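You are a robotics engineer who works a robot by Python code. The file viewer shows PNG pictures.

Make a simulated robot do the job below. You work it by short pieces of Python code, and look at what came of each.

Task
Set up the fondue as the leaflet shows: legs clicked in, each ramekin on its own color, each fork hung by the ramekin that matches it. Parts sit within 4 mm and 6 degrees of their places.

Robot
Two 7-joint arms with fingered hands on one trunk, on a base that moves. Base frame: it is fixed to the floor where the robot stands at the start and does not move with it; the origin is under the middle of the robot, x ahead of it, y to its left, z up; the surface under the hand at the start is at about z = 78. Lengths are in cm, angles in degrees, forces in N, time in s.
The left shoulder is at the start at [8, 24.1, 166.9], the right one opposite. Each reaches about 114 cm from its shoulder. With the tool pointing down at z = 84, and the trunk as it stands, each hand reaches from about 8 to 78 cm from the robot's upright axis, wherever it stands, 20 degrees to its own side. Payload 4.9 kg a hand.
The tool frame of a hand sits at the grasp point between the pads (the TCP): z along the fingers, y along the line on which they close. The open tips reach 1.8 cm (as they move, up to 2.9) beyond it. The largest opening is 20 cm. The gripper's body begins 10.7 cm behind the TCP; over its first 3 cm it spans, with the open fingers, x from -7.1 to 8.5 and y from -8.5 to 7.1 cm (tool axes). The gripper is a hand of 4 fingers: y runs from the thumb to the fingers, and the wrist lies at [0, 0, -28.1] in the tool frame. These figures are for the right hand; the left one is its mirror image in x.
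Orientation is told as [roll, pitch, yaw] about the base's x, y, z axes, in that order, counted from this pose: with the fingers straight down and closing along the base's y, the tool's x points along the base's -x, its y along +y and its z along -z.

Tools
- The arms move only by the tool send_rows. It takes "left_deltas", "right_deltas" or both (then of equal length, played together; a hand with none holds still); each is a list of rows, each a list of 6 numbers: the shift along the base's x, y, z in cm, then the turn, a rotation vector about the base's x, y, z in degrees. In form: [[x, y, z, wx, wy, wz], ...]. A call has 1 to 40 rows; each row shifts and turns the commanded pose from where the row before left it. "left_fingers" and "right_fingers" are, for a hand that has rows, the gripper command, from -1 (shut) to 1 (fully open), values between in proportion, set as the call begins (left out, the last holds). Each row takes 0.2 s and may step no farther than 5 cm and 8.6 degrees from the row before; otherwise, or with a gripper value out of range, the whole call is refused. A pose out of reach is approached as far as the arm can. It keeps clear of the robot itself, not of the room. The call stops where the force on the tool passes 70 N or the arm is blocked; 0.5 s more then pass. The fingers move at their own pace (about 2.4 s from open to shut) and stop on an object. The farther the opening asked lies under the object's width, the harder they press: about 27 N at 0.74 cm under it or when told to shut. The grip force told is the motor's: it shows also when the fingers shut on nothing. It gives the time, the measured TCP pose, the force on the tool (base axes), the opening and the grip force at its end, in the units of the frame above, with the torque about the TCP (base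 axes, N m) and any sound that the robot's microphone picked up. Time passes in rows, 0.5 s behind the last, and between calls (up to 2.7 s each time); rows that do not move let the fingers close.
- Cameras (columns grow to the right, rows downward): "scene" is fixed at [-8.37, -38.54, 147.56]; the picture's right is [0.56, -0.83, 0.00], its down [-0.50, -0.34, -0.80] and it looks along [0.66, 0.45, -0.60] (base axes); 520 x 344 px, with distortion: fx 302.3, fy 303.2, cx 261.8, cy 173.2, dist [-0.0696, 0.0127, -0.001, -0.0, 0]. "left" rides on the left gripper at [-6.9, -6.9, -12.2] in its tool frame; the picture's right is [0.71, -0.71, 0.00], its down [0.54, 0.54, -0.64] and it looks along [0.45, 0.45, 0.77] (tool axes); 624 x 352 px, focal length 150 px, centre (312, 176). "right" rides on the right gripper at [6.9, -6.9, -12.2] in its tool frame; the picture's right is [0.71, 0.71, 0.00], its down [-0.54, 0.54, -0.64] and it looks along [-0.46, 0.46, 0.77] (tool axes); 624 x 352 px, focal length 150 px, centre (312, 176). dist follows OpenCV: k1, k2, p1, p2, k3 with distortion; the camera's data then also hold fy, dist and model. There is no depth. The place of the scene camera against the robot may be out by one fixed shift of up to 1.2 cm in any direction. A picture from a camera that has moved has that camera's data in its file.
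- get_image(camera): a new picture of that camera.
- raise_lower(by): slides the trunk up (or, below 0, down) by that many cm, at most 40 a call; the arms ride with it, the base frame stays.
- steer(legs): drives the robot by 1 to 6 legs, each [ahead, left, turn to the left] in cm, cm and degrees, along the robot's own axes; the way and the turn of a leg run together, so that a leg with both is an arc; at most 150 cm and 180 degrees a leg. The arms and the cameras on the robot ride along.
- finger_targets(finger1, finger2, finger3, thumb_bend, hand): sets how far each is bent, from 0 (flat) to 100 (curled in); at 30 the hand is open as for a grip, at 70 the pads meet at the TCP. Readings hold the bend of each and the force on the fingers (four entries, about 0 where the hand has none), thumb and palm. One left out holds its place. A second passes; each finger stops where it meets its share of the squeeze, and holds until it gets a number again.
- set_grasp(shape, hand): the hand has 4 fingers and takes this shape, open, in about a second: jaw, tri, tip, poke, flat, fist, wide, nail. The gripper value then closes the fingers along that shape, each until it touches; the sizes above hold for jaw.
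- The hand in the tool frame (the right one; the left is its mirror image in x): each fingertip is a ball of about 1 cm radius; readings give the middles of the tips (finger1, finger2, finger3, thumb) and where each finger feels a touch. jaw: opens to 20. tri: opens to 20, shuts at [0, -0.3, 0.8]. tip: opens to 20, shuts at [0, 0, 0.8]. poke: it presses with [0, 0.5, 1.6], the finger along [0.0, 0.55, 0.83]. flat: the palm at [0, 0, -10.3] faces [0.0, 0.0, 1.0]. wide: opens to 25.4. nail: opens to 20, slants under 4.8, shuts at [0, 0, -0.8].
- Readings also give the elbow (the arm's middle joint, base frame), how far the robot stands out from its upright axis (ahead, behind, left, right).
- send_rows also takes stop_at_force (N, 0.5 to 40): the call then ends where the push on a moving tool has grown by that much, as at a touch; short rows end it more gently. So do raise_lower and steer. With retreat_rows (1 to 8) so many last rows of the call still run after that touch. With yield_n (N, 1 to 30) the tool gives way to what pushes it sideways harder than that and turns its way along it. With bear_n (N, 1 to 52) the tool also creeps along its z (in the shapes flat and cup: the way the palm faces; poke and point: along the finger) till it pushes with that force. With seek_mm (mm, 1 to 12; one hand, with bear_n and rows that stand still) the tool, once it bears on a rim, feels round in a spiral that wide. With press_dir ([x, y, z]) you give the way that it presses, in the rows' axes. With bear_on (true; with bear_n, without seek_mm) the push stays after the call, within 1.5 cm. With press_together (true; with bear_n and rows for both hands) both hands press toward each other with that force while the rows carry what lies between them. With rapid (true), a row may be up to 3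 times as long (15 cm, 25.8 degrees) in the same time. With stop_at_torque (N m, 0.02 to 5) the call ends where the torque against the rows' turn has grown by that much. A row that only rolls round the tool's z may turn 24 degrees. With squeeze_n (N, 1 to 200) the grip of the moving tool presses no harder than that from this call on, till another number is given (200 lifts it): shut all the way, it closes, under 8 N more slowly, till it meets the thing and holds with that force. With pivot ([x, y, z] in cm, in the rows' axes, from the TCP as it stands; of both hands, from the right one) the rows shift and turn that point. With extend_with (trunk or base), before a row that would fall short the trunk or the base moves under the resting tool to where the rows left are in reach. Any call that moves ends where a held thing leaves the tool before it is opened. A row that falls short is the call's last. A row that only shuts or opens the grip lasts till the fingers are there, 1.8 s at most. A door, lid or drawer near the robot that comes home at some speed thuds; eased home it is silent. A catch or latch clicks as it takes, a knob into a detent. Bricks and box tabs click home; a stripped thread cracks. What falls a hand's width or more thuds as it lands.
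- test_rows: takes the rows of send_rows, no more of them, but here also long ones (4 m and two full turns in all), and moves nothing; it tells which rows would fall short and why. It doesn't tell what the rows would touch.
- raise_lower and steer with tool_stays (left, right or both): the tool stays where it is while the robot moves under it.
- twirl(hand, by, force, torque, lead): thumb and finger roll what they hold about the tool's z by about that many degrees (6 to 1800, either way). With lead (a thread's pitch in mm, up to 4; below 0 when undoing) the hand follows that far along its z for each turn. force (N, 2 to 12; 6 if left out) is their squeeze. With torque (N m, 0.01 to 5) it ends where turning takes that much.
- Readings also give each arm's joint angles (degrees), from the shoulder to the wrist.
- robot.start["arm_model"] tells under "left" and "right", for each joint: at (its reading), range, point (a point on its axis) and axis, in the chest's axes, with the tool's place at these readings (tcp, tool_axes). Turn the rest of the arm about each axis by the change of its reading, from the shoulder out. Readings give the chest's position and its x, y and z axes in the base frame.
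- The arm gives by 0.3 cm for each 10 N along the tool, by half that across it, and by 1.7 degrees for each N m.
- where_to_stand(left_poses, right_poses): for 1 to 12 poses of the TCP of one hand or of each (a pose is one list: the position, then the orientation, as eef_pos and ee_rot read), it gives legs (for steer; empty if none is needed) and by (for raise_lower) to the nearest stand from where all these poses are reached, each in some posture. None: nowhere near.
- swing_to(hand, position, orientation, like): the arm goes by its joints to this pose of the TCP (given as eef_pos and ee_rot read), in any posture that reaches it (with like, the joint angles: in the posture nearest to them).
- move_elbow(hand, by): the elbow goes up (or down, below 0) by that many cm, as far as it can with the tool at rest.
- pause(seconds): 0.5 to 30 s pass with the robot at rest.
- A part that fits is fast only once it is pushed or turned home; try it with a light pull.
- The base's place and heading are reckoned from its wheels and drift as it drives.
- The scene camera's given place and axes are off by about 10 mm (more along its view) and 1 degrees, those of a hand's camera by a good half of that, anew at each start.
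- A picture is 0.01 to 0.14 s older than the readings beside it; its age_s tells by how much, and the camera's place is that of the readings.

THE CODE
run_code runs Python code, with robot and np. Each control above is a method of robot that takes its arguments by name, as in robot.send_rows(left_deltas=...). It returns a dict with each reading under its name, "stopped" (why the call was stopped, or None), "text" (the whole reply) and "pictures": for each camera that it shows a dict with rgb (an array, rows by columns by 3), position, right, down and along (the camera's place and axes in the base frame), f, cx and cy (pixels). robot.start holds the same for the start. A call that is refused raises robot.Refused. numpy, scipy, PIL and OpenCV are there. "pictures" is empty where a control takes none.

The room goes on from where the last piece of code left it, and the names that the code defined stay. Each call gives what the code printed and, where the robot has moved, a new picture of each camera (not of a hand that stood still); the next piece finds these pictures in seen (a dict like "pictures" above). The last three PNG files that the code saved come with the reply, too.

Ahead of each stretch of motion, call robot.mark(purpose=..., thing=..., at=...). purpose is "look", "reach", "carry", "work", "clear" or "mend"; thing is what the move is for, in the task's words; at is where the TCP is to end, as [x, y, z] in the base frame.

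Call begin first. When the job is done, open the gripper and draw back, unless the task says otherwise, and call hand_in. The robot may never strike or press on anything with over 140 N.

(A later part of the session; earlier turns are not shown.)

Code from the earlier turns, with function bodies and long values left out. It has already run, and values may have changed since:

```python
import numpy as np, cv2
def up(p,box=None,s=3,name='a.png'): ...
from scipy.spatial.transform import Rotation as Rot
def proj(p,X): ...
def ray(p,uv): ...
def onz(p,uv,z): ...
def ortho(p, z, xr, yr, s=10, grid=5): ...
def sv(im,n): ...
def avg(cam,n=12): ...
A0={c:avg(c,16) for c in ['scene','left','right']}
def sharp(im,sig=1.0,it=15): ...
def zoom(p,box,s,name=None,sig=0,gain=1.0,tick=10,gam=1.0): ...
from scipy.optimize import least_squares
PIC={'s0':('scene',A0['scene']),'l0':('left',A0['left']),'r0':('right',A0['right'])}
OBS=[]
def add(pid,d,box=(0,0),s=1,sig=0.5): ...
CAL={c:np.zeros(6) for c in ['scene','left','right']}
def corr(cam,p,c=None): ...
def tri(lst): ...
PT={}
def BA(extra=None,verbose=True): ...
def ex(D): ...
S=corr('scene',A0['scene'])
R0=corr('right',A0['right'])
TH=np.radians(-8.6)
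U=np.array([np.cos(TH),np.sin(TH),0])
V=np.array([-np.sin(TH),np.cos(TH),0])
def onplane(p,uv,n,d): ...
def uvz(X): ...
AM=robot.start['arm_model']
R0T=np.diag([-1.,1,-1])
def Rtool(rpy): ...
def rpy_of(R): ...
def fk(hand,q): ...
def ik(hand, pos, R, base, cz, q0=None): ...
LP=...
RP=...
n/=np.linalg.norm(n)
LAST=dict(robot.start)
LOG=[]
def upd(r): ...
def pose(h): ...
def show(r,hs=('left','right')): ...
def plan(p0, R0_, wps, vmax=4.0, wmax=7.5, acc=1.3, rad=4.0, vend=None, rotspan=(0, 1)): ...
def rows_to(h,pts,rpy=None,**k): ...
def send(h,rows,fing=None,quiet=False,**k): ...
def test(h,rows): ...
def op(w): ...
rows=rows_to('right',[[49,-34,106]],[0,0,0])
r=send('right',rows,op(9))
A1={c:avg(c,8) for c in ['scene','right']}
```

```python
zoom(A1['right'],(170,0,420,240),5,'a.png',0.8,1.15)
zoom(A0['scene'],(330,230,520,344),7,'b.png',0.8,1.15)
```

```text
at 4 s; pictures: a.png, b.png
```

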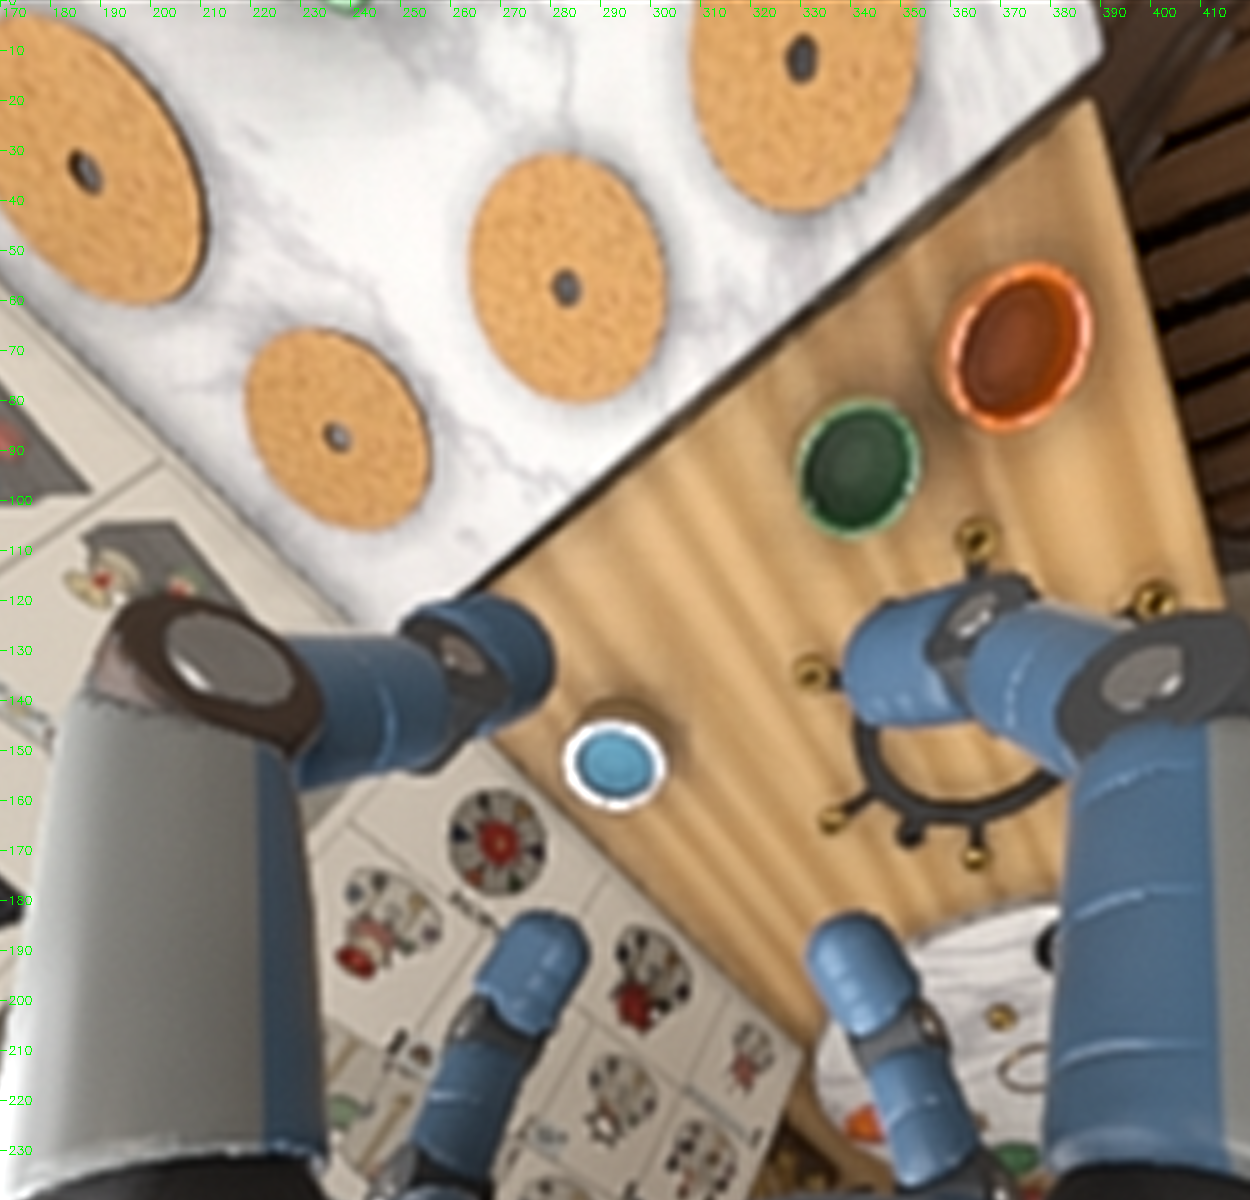

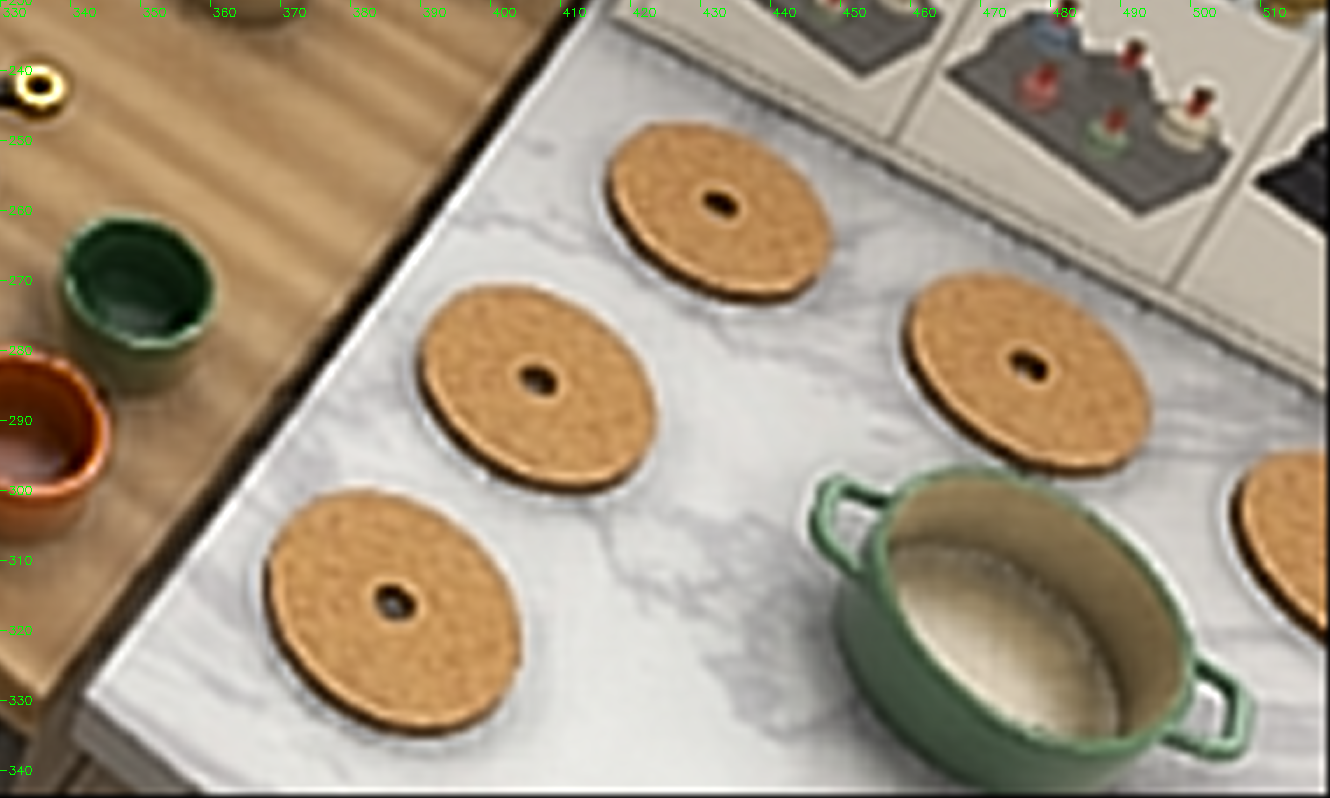

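```python
PIC['r1']=('right',A1['right']); 
add('s0',dict(E2=(310,200),E1=(656,224),E6=(857,472),E5=(676,736),E4=(268,705),E3=(106,418),G1=(484,223),G2=(198,548),G3=(753,590),BU=(1170,244),Rg=(996,752),Ro=(836,950)),(250,195),10,0.4)
add('r1',dict(E5=(977,540),E4=(1154,602),E6=(812,675),E1=(834,821),E2=(975,856),G1=(910,835),SB=(1001,1019),BU=(614,765),Rg=(858,468),Ro=(1018,347),K1=(801,58),K2=(566,287),K3=(337,437),K4=(86,173),leafL=(803,1046)),(170,0),5)
add('s0',dict(K1=(395,602),K2=(538,381),K3=(721,204),K4=(1029,367)),(330,230),7,0.4)
add('s0',dict(leafT=(793,183),sillT=(735,140),sillB=(733,178)),(180,60),5.5,0.7)
add('r0',dict(leafT=(722,500),sillT=(780,620),sillB=(792,570)),(150,130),6,0.8)
def ex2(D):
    r=ex(D)
    P=np.array([D['E%d'%i] for i in range(1,7)]); c=P.mean(0); r+=list((P[:,2]-c[2])/0.03)
    z=(P[:,0]-c[0])+1j*(P[:,1]-c[1]); w=np.exp(1j*np.radians(60*np.arange(6))); a=(z/w).mean(); e=z-a*w; r+=list(e.real/0.03)+list(e.imag/0.03)
    zz=np.array([D[k][2] for k in ['G1','G2','G3']]); r+=list((zz-zz.mean())/0.03)
    for g in [['Rp','Rg','Ro'],['K1','K2','K3','K4']]:
        zz=np.array([D[k][2] for k in g]); r+=list((zz-zz.mean())/0.05)
    return r
BA(ex2)
for k in ['leafT','leafL','sillT','sillB','L1t','L2t','L3t','Fot']: print(k,uvz(PT[k]))
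S=corr('scene',A0['scene'])
def tips_base(r,h):
    return np.array(r[h+'_eef_pos'])+np.array(r[h+'_fingertips'])@Rtool(r[h+'_ee_rot']).T
def draw(o,p,X,box,s,col=(255,0,255),rad=0):
    for x in np.reshape(X,(-1,3)):
        uv=(proj(p,x)-box[:2])*s; c=tuple(int(round(v)) for v in uv)
        cv2.drawMarker(o,c,col,cv2.MARKER_CROSS,7,1)
        if rad: cv2.circle(o,c,int(rad*p['f']/((x-p['position'])@p['along'])*s),col,1)
box=(130,50,300,120); o=zoom(S,box,8,None,0.8,1.6); draw(o,S,tips_base(robot.start,'left'),box,8,rad=1); draw(o,S,tips_base(robot.start,'right'),box,8,rad=1); sv(o,'a.png')
S1=corr('scene',A1['scene']); box=(340,140,470,220); o=zoom(S1,box,8,None,0.8,1.3); draw(o,S1,tips_base(r,'right'),box,8,rad=1); sv(o,'b.png')
```

```text
cost 22.721982523474804 95
scene [ 0.76  0.88  0.96 -0.33 -0.74 -0.13] [0.43 0.42 0.44 0.2  0.21 0.15]
left [-0.4   0.02  0.34  0.09  0.05 -0.34] [0.37 0.3  0.38 0.34 0.33 0.33]
right [-0.03 -0.06 -1.1  -0.3   0.18 -0.33] [0.29 0.3  0.44 0.24 0.24 0.17]
BU [ 62.17 -28.79  80.49] [0.49 0.37 0.58]
C [59.38 17.34 79.41] [0.36 0.35 0.43]
Db [64.75  3.06 79.35] [0.36 0.36 0.39]
Dg [69.06 29.14 79.36] [0.37 0.37 0.39]
Dk [49.7   5.56 79.35] [0.36 0.35 0.39]
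Do [74.43 14.85 79.35] [0.37 0.36 0.39]
Dp [54.02 31.6  79.36] [0.36 0.36 0.39]
Dy [44.33 19.83 79.35] [0.36 0.36 0.39]
E1 [ 56.31 -14.74  78.2 ] [0.35 0.35 0.39]
E2 [51.14 -5.23 78.2 ] [0.35 0.35 0.39]
E3 [40.32 -4.93 78.2 ] [0.35 0.35 0.39]
E4 [ 34.65 -14.16  78.2 ] [0.35 0.35 0.39]
E5 [ 39.81 -23.68  78.2 ] [0.35 0.35 0.39]
E6 [ 50.64 -23.97  78.21] [0.35 0.35 0.39]
Foc [87.88 29.9  88.51] [0.55 0.59 0.56]
Fot [87.89 29.89 95.89] [0.55 0.58 0.51]
Fpc [88.6  34.9  88.51] [0.57 0.62 0.56]
Fpt [88.62 34.89 95.89] [0.56 0.62 0.51]
Fyt [89.48 39.86 95.89] [0.63 0.72 0.51]
G1 [ 53.26 -10.26  78.34] [0.36 0.35 0.41]
G2 [37.76 -9.84 78.34] [0.39 0.37 0.41]
G3 [ 45.14 -23.34  78.34] [0.4  0.36 0.41]
K1 [ 35.63 -42.93  80.04] [0.34 0.35 0.43]
K2 [ 46.56 -44.77  80.03] [0.35 0.35 0.43]
K3 [ 58.24 -48.77  80.03] [0.37 0.37 0.43]
K4 [ 56.86 -59.77  80.03] [0.37 0.39 0.43]
L1c [85.83 18.93 79.57] [0.53 0.51 0.59]
L1t [85.85 18.91 90.47] [0.53 0.5  0.52]
L2c [84.91 13.42 79.57] [0.52 0.48 0.59]
L2t [84.92 13.4  90.47] [0.51 0.47 0.52]
L3t [84.11  7.89 90.47] [0.53 0.47 0.52]
Rb [55.18 51.5  80.82] [0.38 0.42 0.4 ]
Rg [ 42.08 -31.28  80.8 ] [0.34 0.34 0.4 ]
Rk [52.79 64.6  80.81] [0.41 0.49 0.4 ]
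Ro [ 34.6  -30.22  80.81] [0.34 0.34 0.4 ]
Rp [53.81 43.13 80.81] [0.37 0.39 0.4 ]
Ry [47.6  52.4  80.82] [0.39 0.42 0.4 ]
SA [52.51 22.99 80.33] [0.36 0.36 0.39]
SB [57.93  8.56 80.33] [0.35 0.36 0.39]
SC [67.71 20.47 80.33] [0.37 0.36 0.39]
capk [63.33 47.37 79.93] [0.39 0.42 0.51]
corner [46.61 76.57 76.86] [0.44 0.64 0.54]
leafL [74.    3.11 77.88] [0.42 0.42 0.54]
leafT [ 89.36   0.99 103.8 ] [1.2  0.66 0.85]
lidk [77.76 43.42 81.31] [0.44 0.41 0.53]
sillB [ 96.16   8.91 100.31] [1.65 0.99 1.05]
sillT [ 96.68   9.16 102.84] [1.74 1.03 1.03]
leafT [ 88.2  14.3 103.8]
leafL [72.7 14.1 77.9]
sillT [ 94.2  23.5 102.8]
sillB [ 93.7  23.2 100.3]
L1t [82.1 31.5 90.5]
L2t [82.  26.  90.5]
L3t [82.  20.4 90.5]
Fot [82.4 42.7 95.9]
at 4 s; pictures: a.png, b.png
```

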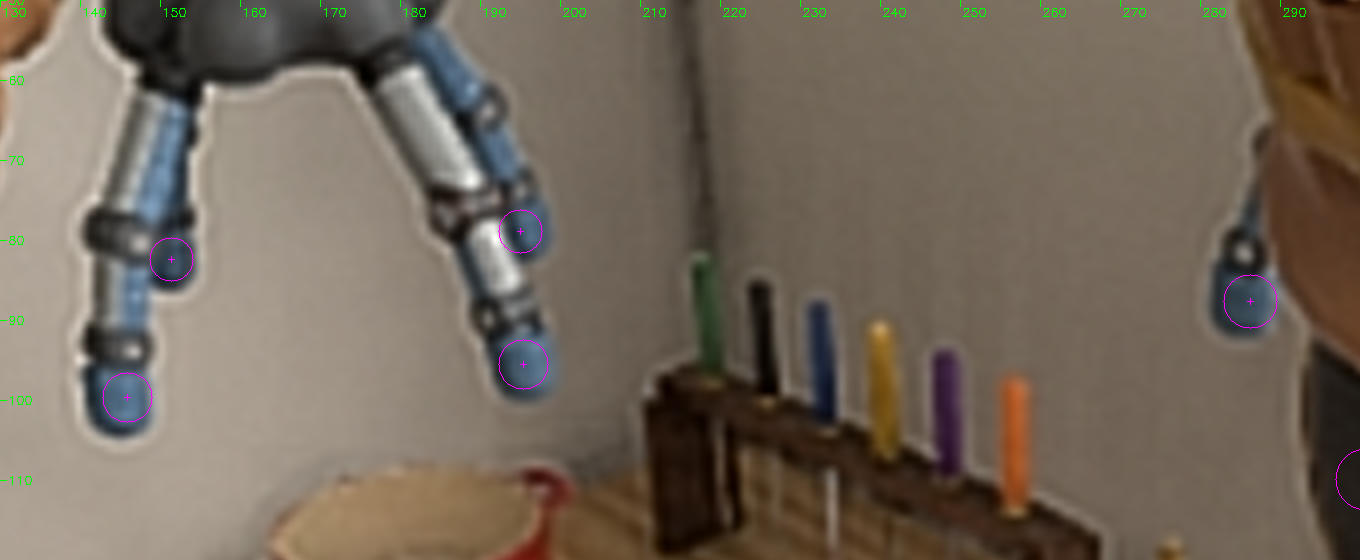

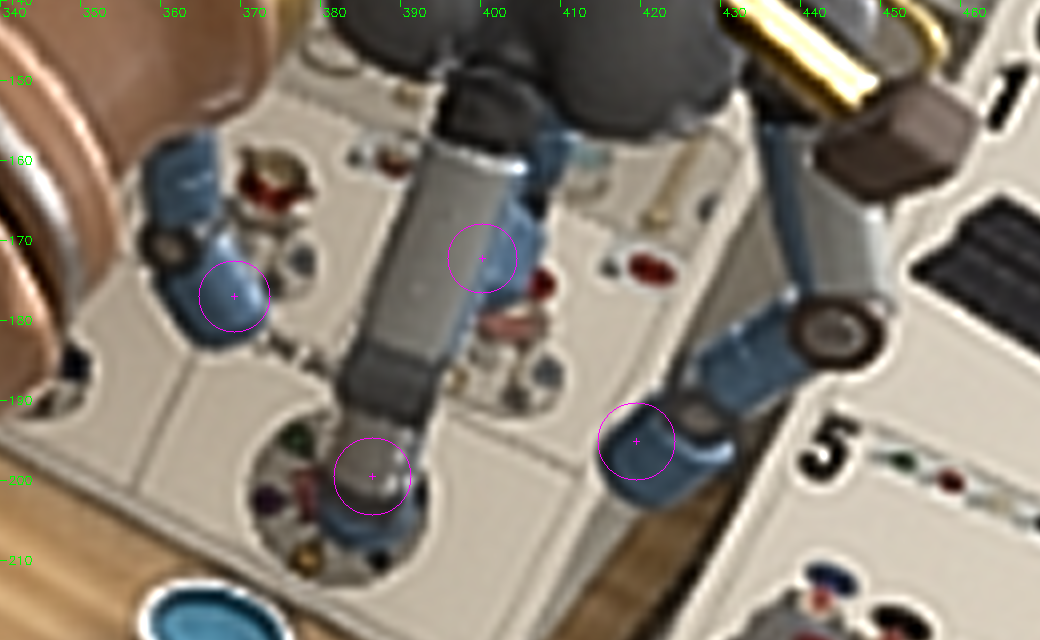

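```python
robot.mark(purpose='reach',thing='legs',at=[76.4,48.3,108.6])
r=upd(robot.steer(legs=[[13.8,16.1,-8.6]])); show(r); print(r['robot x, y, heading'],r['chest position'])
A2={c:avg(c,8) for c in ['scene','right','left']}
zoom(A2['left'],(60,0,560,260),3,'a.png',0,1.4,tick=20)
zoom(A2['right'],(170,0,470,240),5,'b.png',0.8,1.15)
```

```text
t 5.8 stopped: None
left [76.51, 48.18, 108.58] [-0.1, 0.2, -8.6] F [-0.1, 0.1, -0.2] T [-0.01, -0.02, 0.04] w 19.98 g 0.0
   bend [30.0, 30.0, 30.0, 30.0] ff [0.0, 0.0, 0.0, 0.0, 0.1, 0.0] tips [[-10.94, -0.05, 0.79], [0.02, 10.96, 0.8], [10.95, 0.03, 0.83], [-0.06, -11.02, 0.86]] q [16.2, 9.4, 5.1, 105.2, -0.8, -114.6, 68.4] el [37.56, 39.51, 123.47]
right [58.25, -25.88, 105.96] [-0.1, 0.2, -8.5] F [-0.8, 0.3, 0.1] T [-0.02, 0.04, 0.05] w 8.89 g 0.1
   bend [52.0, 52.0, 52.0, 53.0] ff [0.0, 0.0, 0.0, 0.1, 0.0, 0.0] tips [[5.4, -0.03, 0.77], [0.03, 5.42, 0.82], [-5.52, 0.03, 0.69], [0.0, -5.44, 0.89]] q [52.8, -3.4, -37.4, 115.5, -2.3, -112.8, -106.3] el [21.9, -9.33, 122.05]
[15.23, 14.63, -8.5] [15.73, 15.03, 166.85]
at 6 s; pictures: scene, right, left, a.png, b.png
```

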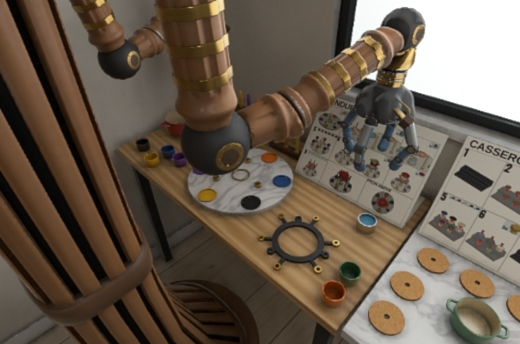

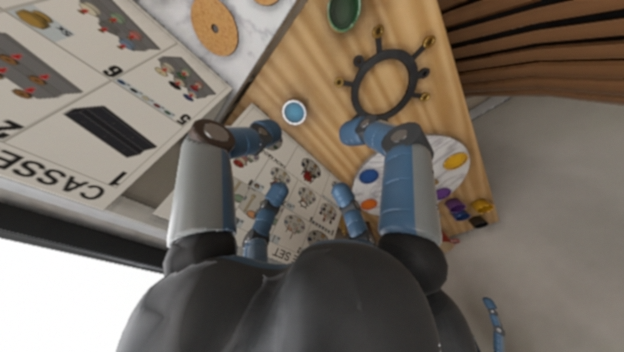

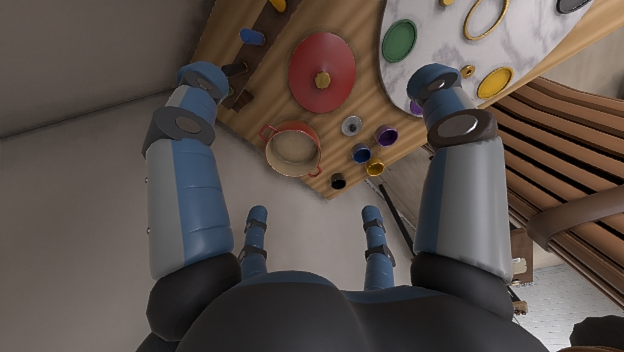

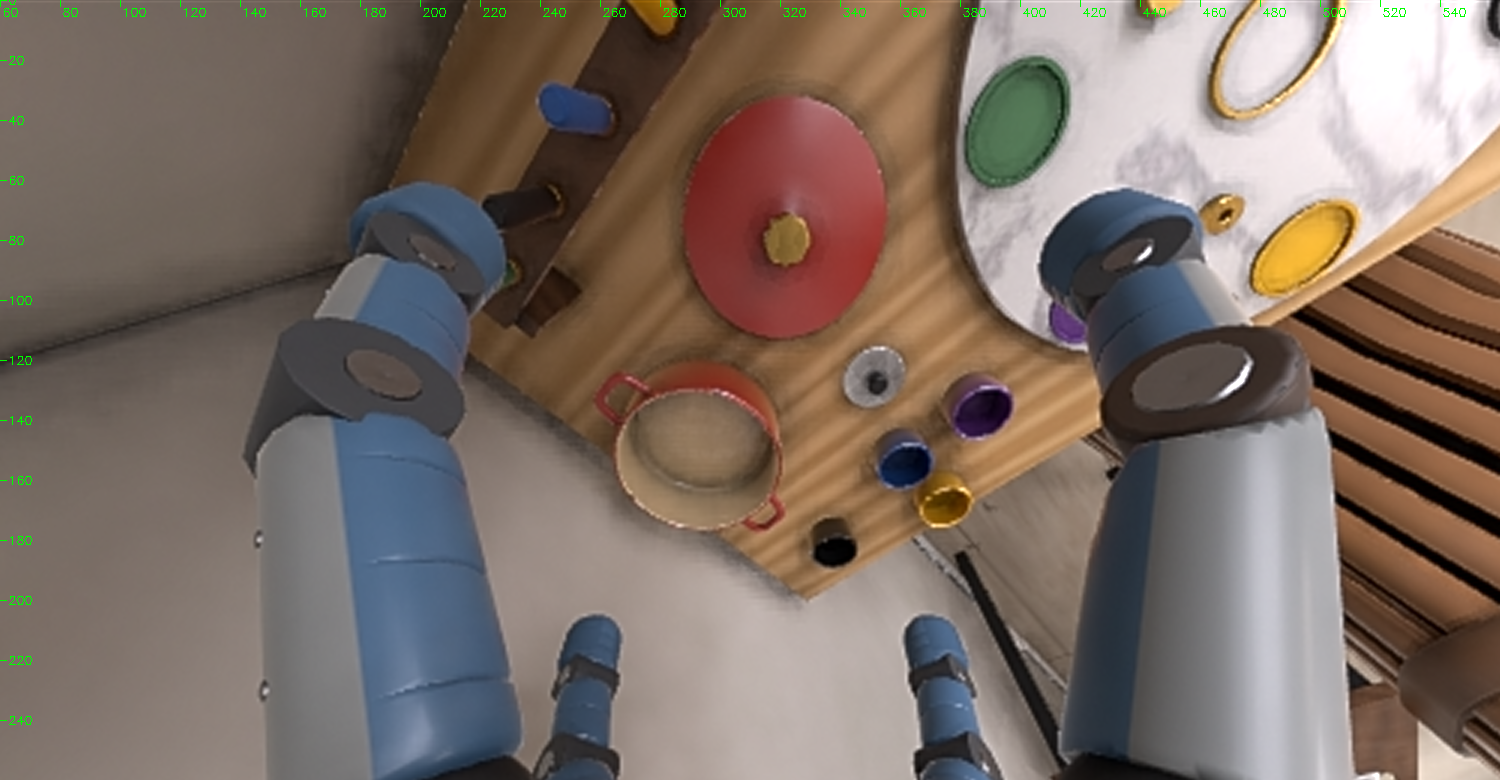

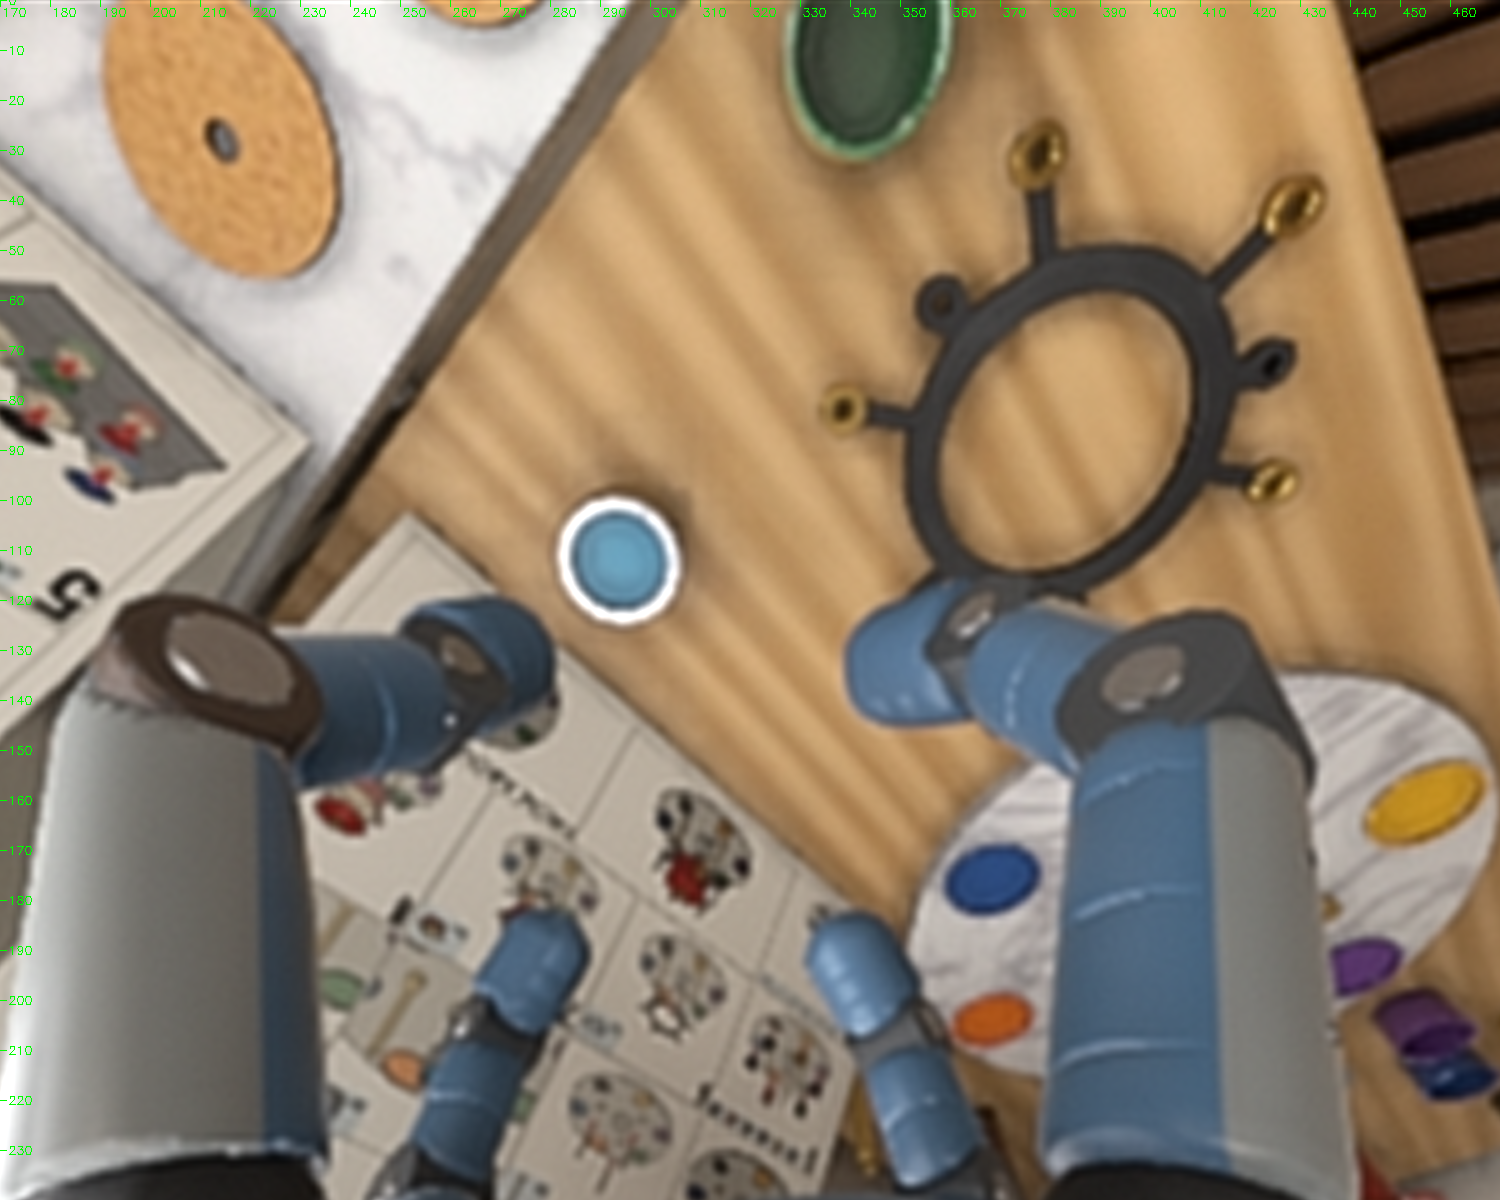

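```python
PIC['l2']=('left',A2['left']); PIC['r2']=('right',A2['right'])
add('l2',dict(Dg=(1017,121),Dy=(1305,248),SA=(1226,215),lidk=(787,239),capk=(877,383),Rp=(981,410),Rb=(905,465),Ry=(944,506),Rk=(833,549),corner=(807,600)),(60,0),3,0.6)
add('r2',dict(K3=(222,140),E5=(1039,154),E4=(1294,206),E3=(1272,483),E6=(843,409),G3=(941,303),G2=(1272,361),BU=(619,560),Db=(992,879),Do=(992,1019),Dy=(1424,803)),(170,0),5)
PRE={'l0','r0','r1'}; DR=np.zeros(3)
def drift(p,d):
    R=Rot.from_euler('z',d[2],degrees=True).as_matrix(); c=np.array([15,15,0.]); q=dict(p)
    q['position']=R@(p['position']-c)+c+[d[0],d[1],0]
    for k in('right','down','along'): q[k]=R@p[k]
    return q
JIT={}
def cam(pid):
    c,p=PIC[pid]; q=corr(c,p)
    if pid in PRE: q=drift(q,DR)
    if pid in JIT: q=corr(c,q,JIT[pid])
    return q
KNOWN={}
def BA(extra=None,verbose=True,only=None,jit=(0.04,0.08)):
    global DR
    names=sorted({o[1] for o in OBS}); ix={n:i for i,n in enumerate(names)}
    X0=[]
    for n in names:
        l=[(cam(o[0]),o[2]) for o in OBS if o[1]==n]
        X0.append(PT[n] if n in PT else (tri(l) if len(l)>1 else onz(l[0][0],l[0][1],80)))
    cams=['scene','left','right']; pids=sorted({o[0] for o in OBS}); jp=[k for k in pids if PIC[k][0]!='scene']
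    n0=21+6*len(jp)
    x0=np.r_[np.concatenate([CAL[c] for c in cams]),DR,np.concatenate([JIT.get(k,np.zeros(6)) for k in jp]),np.ravel(X0)]
    G={k:[i for i,o in enumerate(OBS) if o[0]==k] for k in pids}
    GI={k:(np.array([ix[OBS[i][1]] for i in G[k]]),np.array([OBS[i][2] for i in G[k]]),np.array([OBS[i][3] for i in G[k]])[:,None]) for k in pids}
    def res(x,parts=False):
        cal={c:x[6*i:6*i+6] for i,c in enumerate(cams)}; X=x[n0:].reshape(-1,3); J=dict(zip(jp,x[21:n0].reshape(-1,6)))
        r=np.zeros((len(OBS),2))
        for k in pids:
            c,p=PIC[k]; q=corr(c,p,cal[c])
            if k in PRE: q=drift(q,x[18:21])
            if k in J: q=corr(c,q,J[k])
            r[G[k]]=(proj(q,X[GI[k][0]])-GI[k][1])/GI[k][2]
        if parts: return r
        D={n:X[ix[n]] for n in names}
        return np.r_[r.ravel(),cal['scene']/[1,1,1.2,0.7,0.7,0.7],cal['left']/[.35,.35,.5,.4,.4,.4],cal['right']/[.35,.35,.5,.4,.4,.4],x[18:21]/[.4,.4,.3],
             (x[21:n0].reshape(-1,6)/([jit[0]]*3+[jit[1]]*3)).ravel(),(X[:,2]-85)/50,extra(D) if extra else [],
             np.ravel([(D[n]-v[0])/v[1] for n,v in KNOWN.items()])]
    s=least_squares(res,x0,loss='soft_l1',f_scale=2,max_nfev=25)
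    for i,c in enumerate(cams): CAL[c]=s.x[6*i:6*i+6]
    DR=s.x[18:21]; JIT.update(dict(zip(jp,s.x[21:n0].reshape(-1,6))))
    cov=np.linalg.pinv(s.jac.T@s.jac); sd=np.sqrt(np.diag(cov))
    for n in names: PT[n]=s.x[n0:].reshape(-1,3)[ix[n]]
    if verbose:
        print('cost',round(s.cost,1),len(OBS),'drift',DR.round(2))
        for i,c in enumerate(cams): print(c,CAL[c].round(2),sd[6*i:6*i+6].round(2))
        for n in names:
            if only is None or n in only: print(n,PT[n].round(2),sd[n0:].reshape(-1,3)[ix[n]].round(2))
        for o,r in zip(OBS,res(s.x,True)):
            if np.abs(r).max()>2: print('  big',o[0],o[1],(r*o[3]).round(1))
BA(ex2,only=['C','SA','SB','SC','L1t','L2t','L3t','L1c','corner','BU','Fot','Rp'])
tgt=np.r_[PT['L1t'][:2],98]
rows=rows_to('left',[tgt],[0,0,-143.6],wmax=8.4); test('left',rows)
robot.mark(purpose='reach',thing='leg',at=tgt.tolist())
r=send('left',rows,op(4.5))
A3=avg('left',8); PIC['l3']=('left',A3)
zoom(A3,(112,0,512,280),3.7,'a.png',0,1.5,tick=20)
```

```text
cost 28.0 116 drift [0.25 0.15 0.01]
scene [ 0.75  0.77  1.17 -0.25 -0.67 -0.09] [0.45 0.42 0.5  0.19 0.23 0.17]
left [-0.34 -0.08  0.14 -0.02  0.14 -0.13] [0.35 0.3  0.37 0.3  0.23 0.23]
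right [ 0.07 -0.1  -1.26 -0.27  0.03 -0.32] [0.29 0.29 0.44 0.21 0.21 0.19]
BU [ 62.   -28.82  81.01] [0.38 0.35 0.49]
C [59.54 17.26 79.66] [0.34 0.34 0.43]
Fot [87.92 29.66 96.14] [0.55 0.57 0.49]
L1c [85.85 18.76 79.91] [0.52 0.49 0.58]
L1t [85.88 18.74 90.77] [0.52 0.49 0.51]
L2t [84.95 13.26 90.76] [0.5  0.46 0.51]
L3t [84.13  7.78 90.77] [0.52 0.46 0.51]
Rp [54.1  43.06 81.  ] [0.37 0.37 0.4 ]
SA [52.68 22.94 80.58] [0.35 0.35 0.39]
SB [58.07  8.47 80.58] [0.34 0.34 0.39]
SC [67.89 20.36 80.58] [0.34 0.34 0.39]
corner [46.87 76.26 77.27] [0.44 0.56 0.5 ]
20 every row is in reach
left fingertips at the last pose, as now bent (base frame): [[76.8, 12.4, 97.3], [92.2, 10.1, 97.3], [94.5, 25.5, 97.2], [79.1, 27.8, 97.3]]
t 10.8 stopped: None
left [85.58, 18.93, 98.06] [-0.1, 0.0, -143.7] F [0.2, 0.6, 0.6] T [-0.02, -0.02, 0.02] w 4.47 g 0.0
   bend [61.0, 61.0, 61.0, 61.0] ff [0.1, 0.0, 0.1, 0.1, 0.0, 0.0] tips [[-3.15, 0.04, 0.76], [-0.02, 3.17, 0.82], [3.21, -0.01, 0.83], [-0.05, -3.26, 0.79]] q [4.8, 22.3, -20.3, 74.0, 7.5, -94.8, -30.5] el [47.0, 34.96, 126.74]
  > left joints allow a turn about the tool's z of: [180.0, -210.0]
at 11 s; pictures: scene, left, a.png
```

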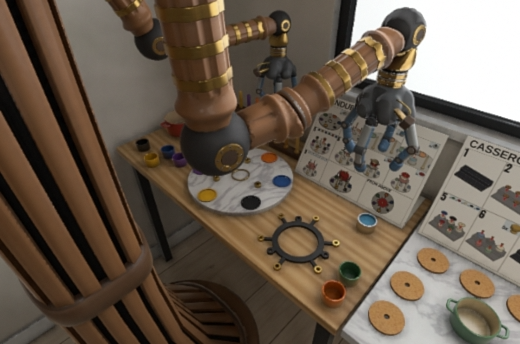

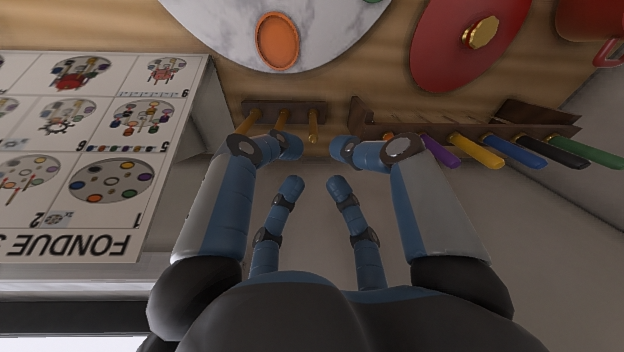

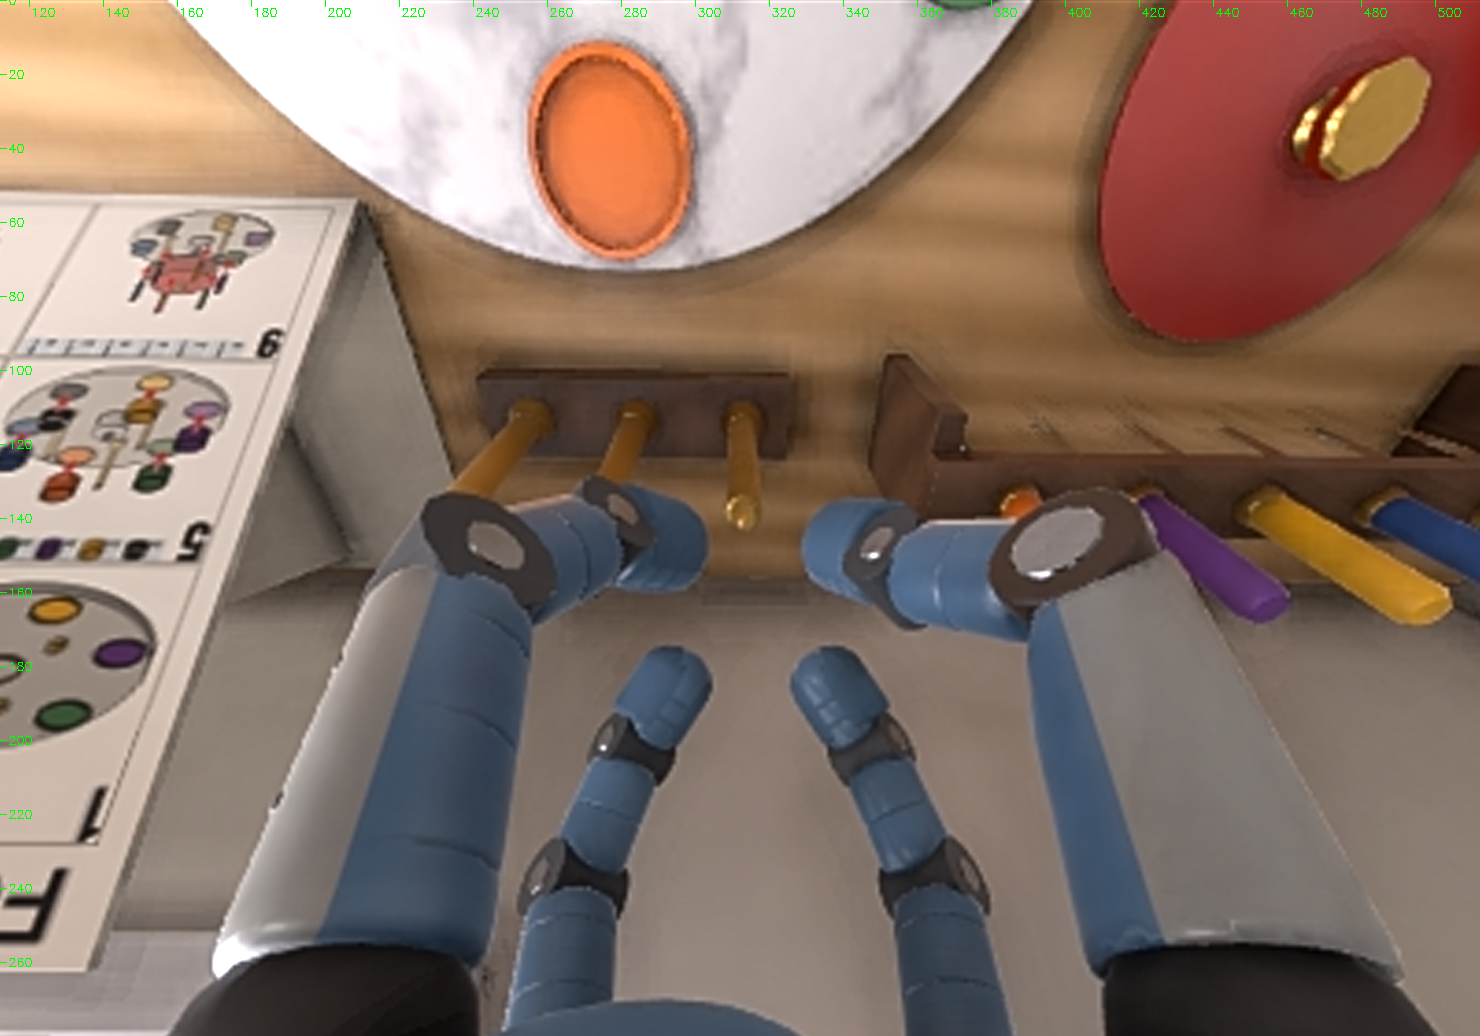

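```python
L3=cam('l3'); box=(225,90,375,215); o=zoom(L3,box,10,None,0,1.8); draw(o,L3,tips_base(LAST,'left'),box,10,rad=1)
draw(o,L3,[PT[k] for k in ['L1t','L1c','L2c']],box,10,(0,255,255)); sv(o,'a.png')
o=zoom(L3,(0,40,220,270),6,None,0,1.6,tick=0); sv(np.rot90(o,2).copy(),'b.png')
zoom(L3,(340,85,624,185),5.5,'c.png',0,1.9)
```

```text
at 11 s; pictures: a.png, b.png, c.png
```

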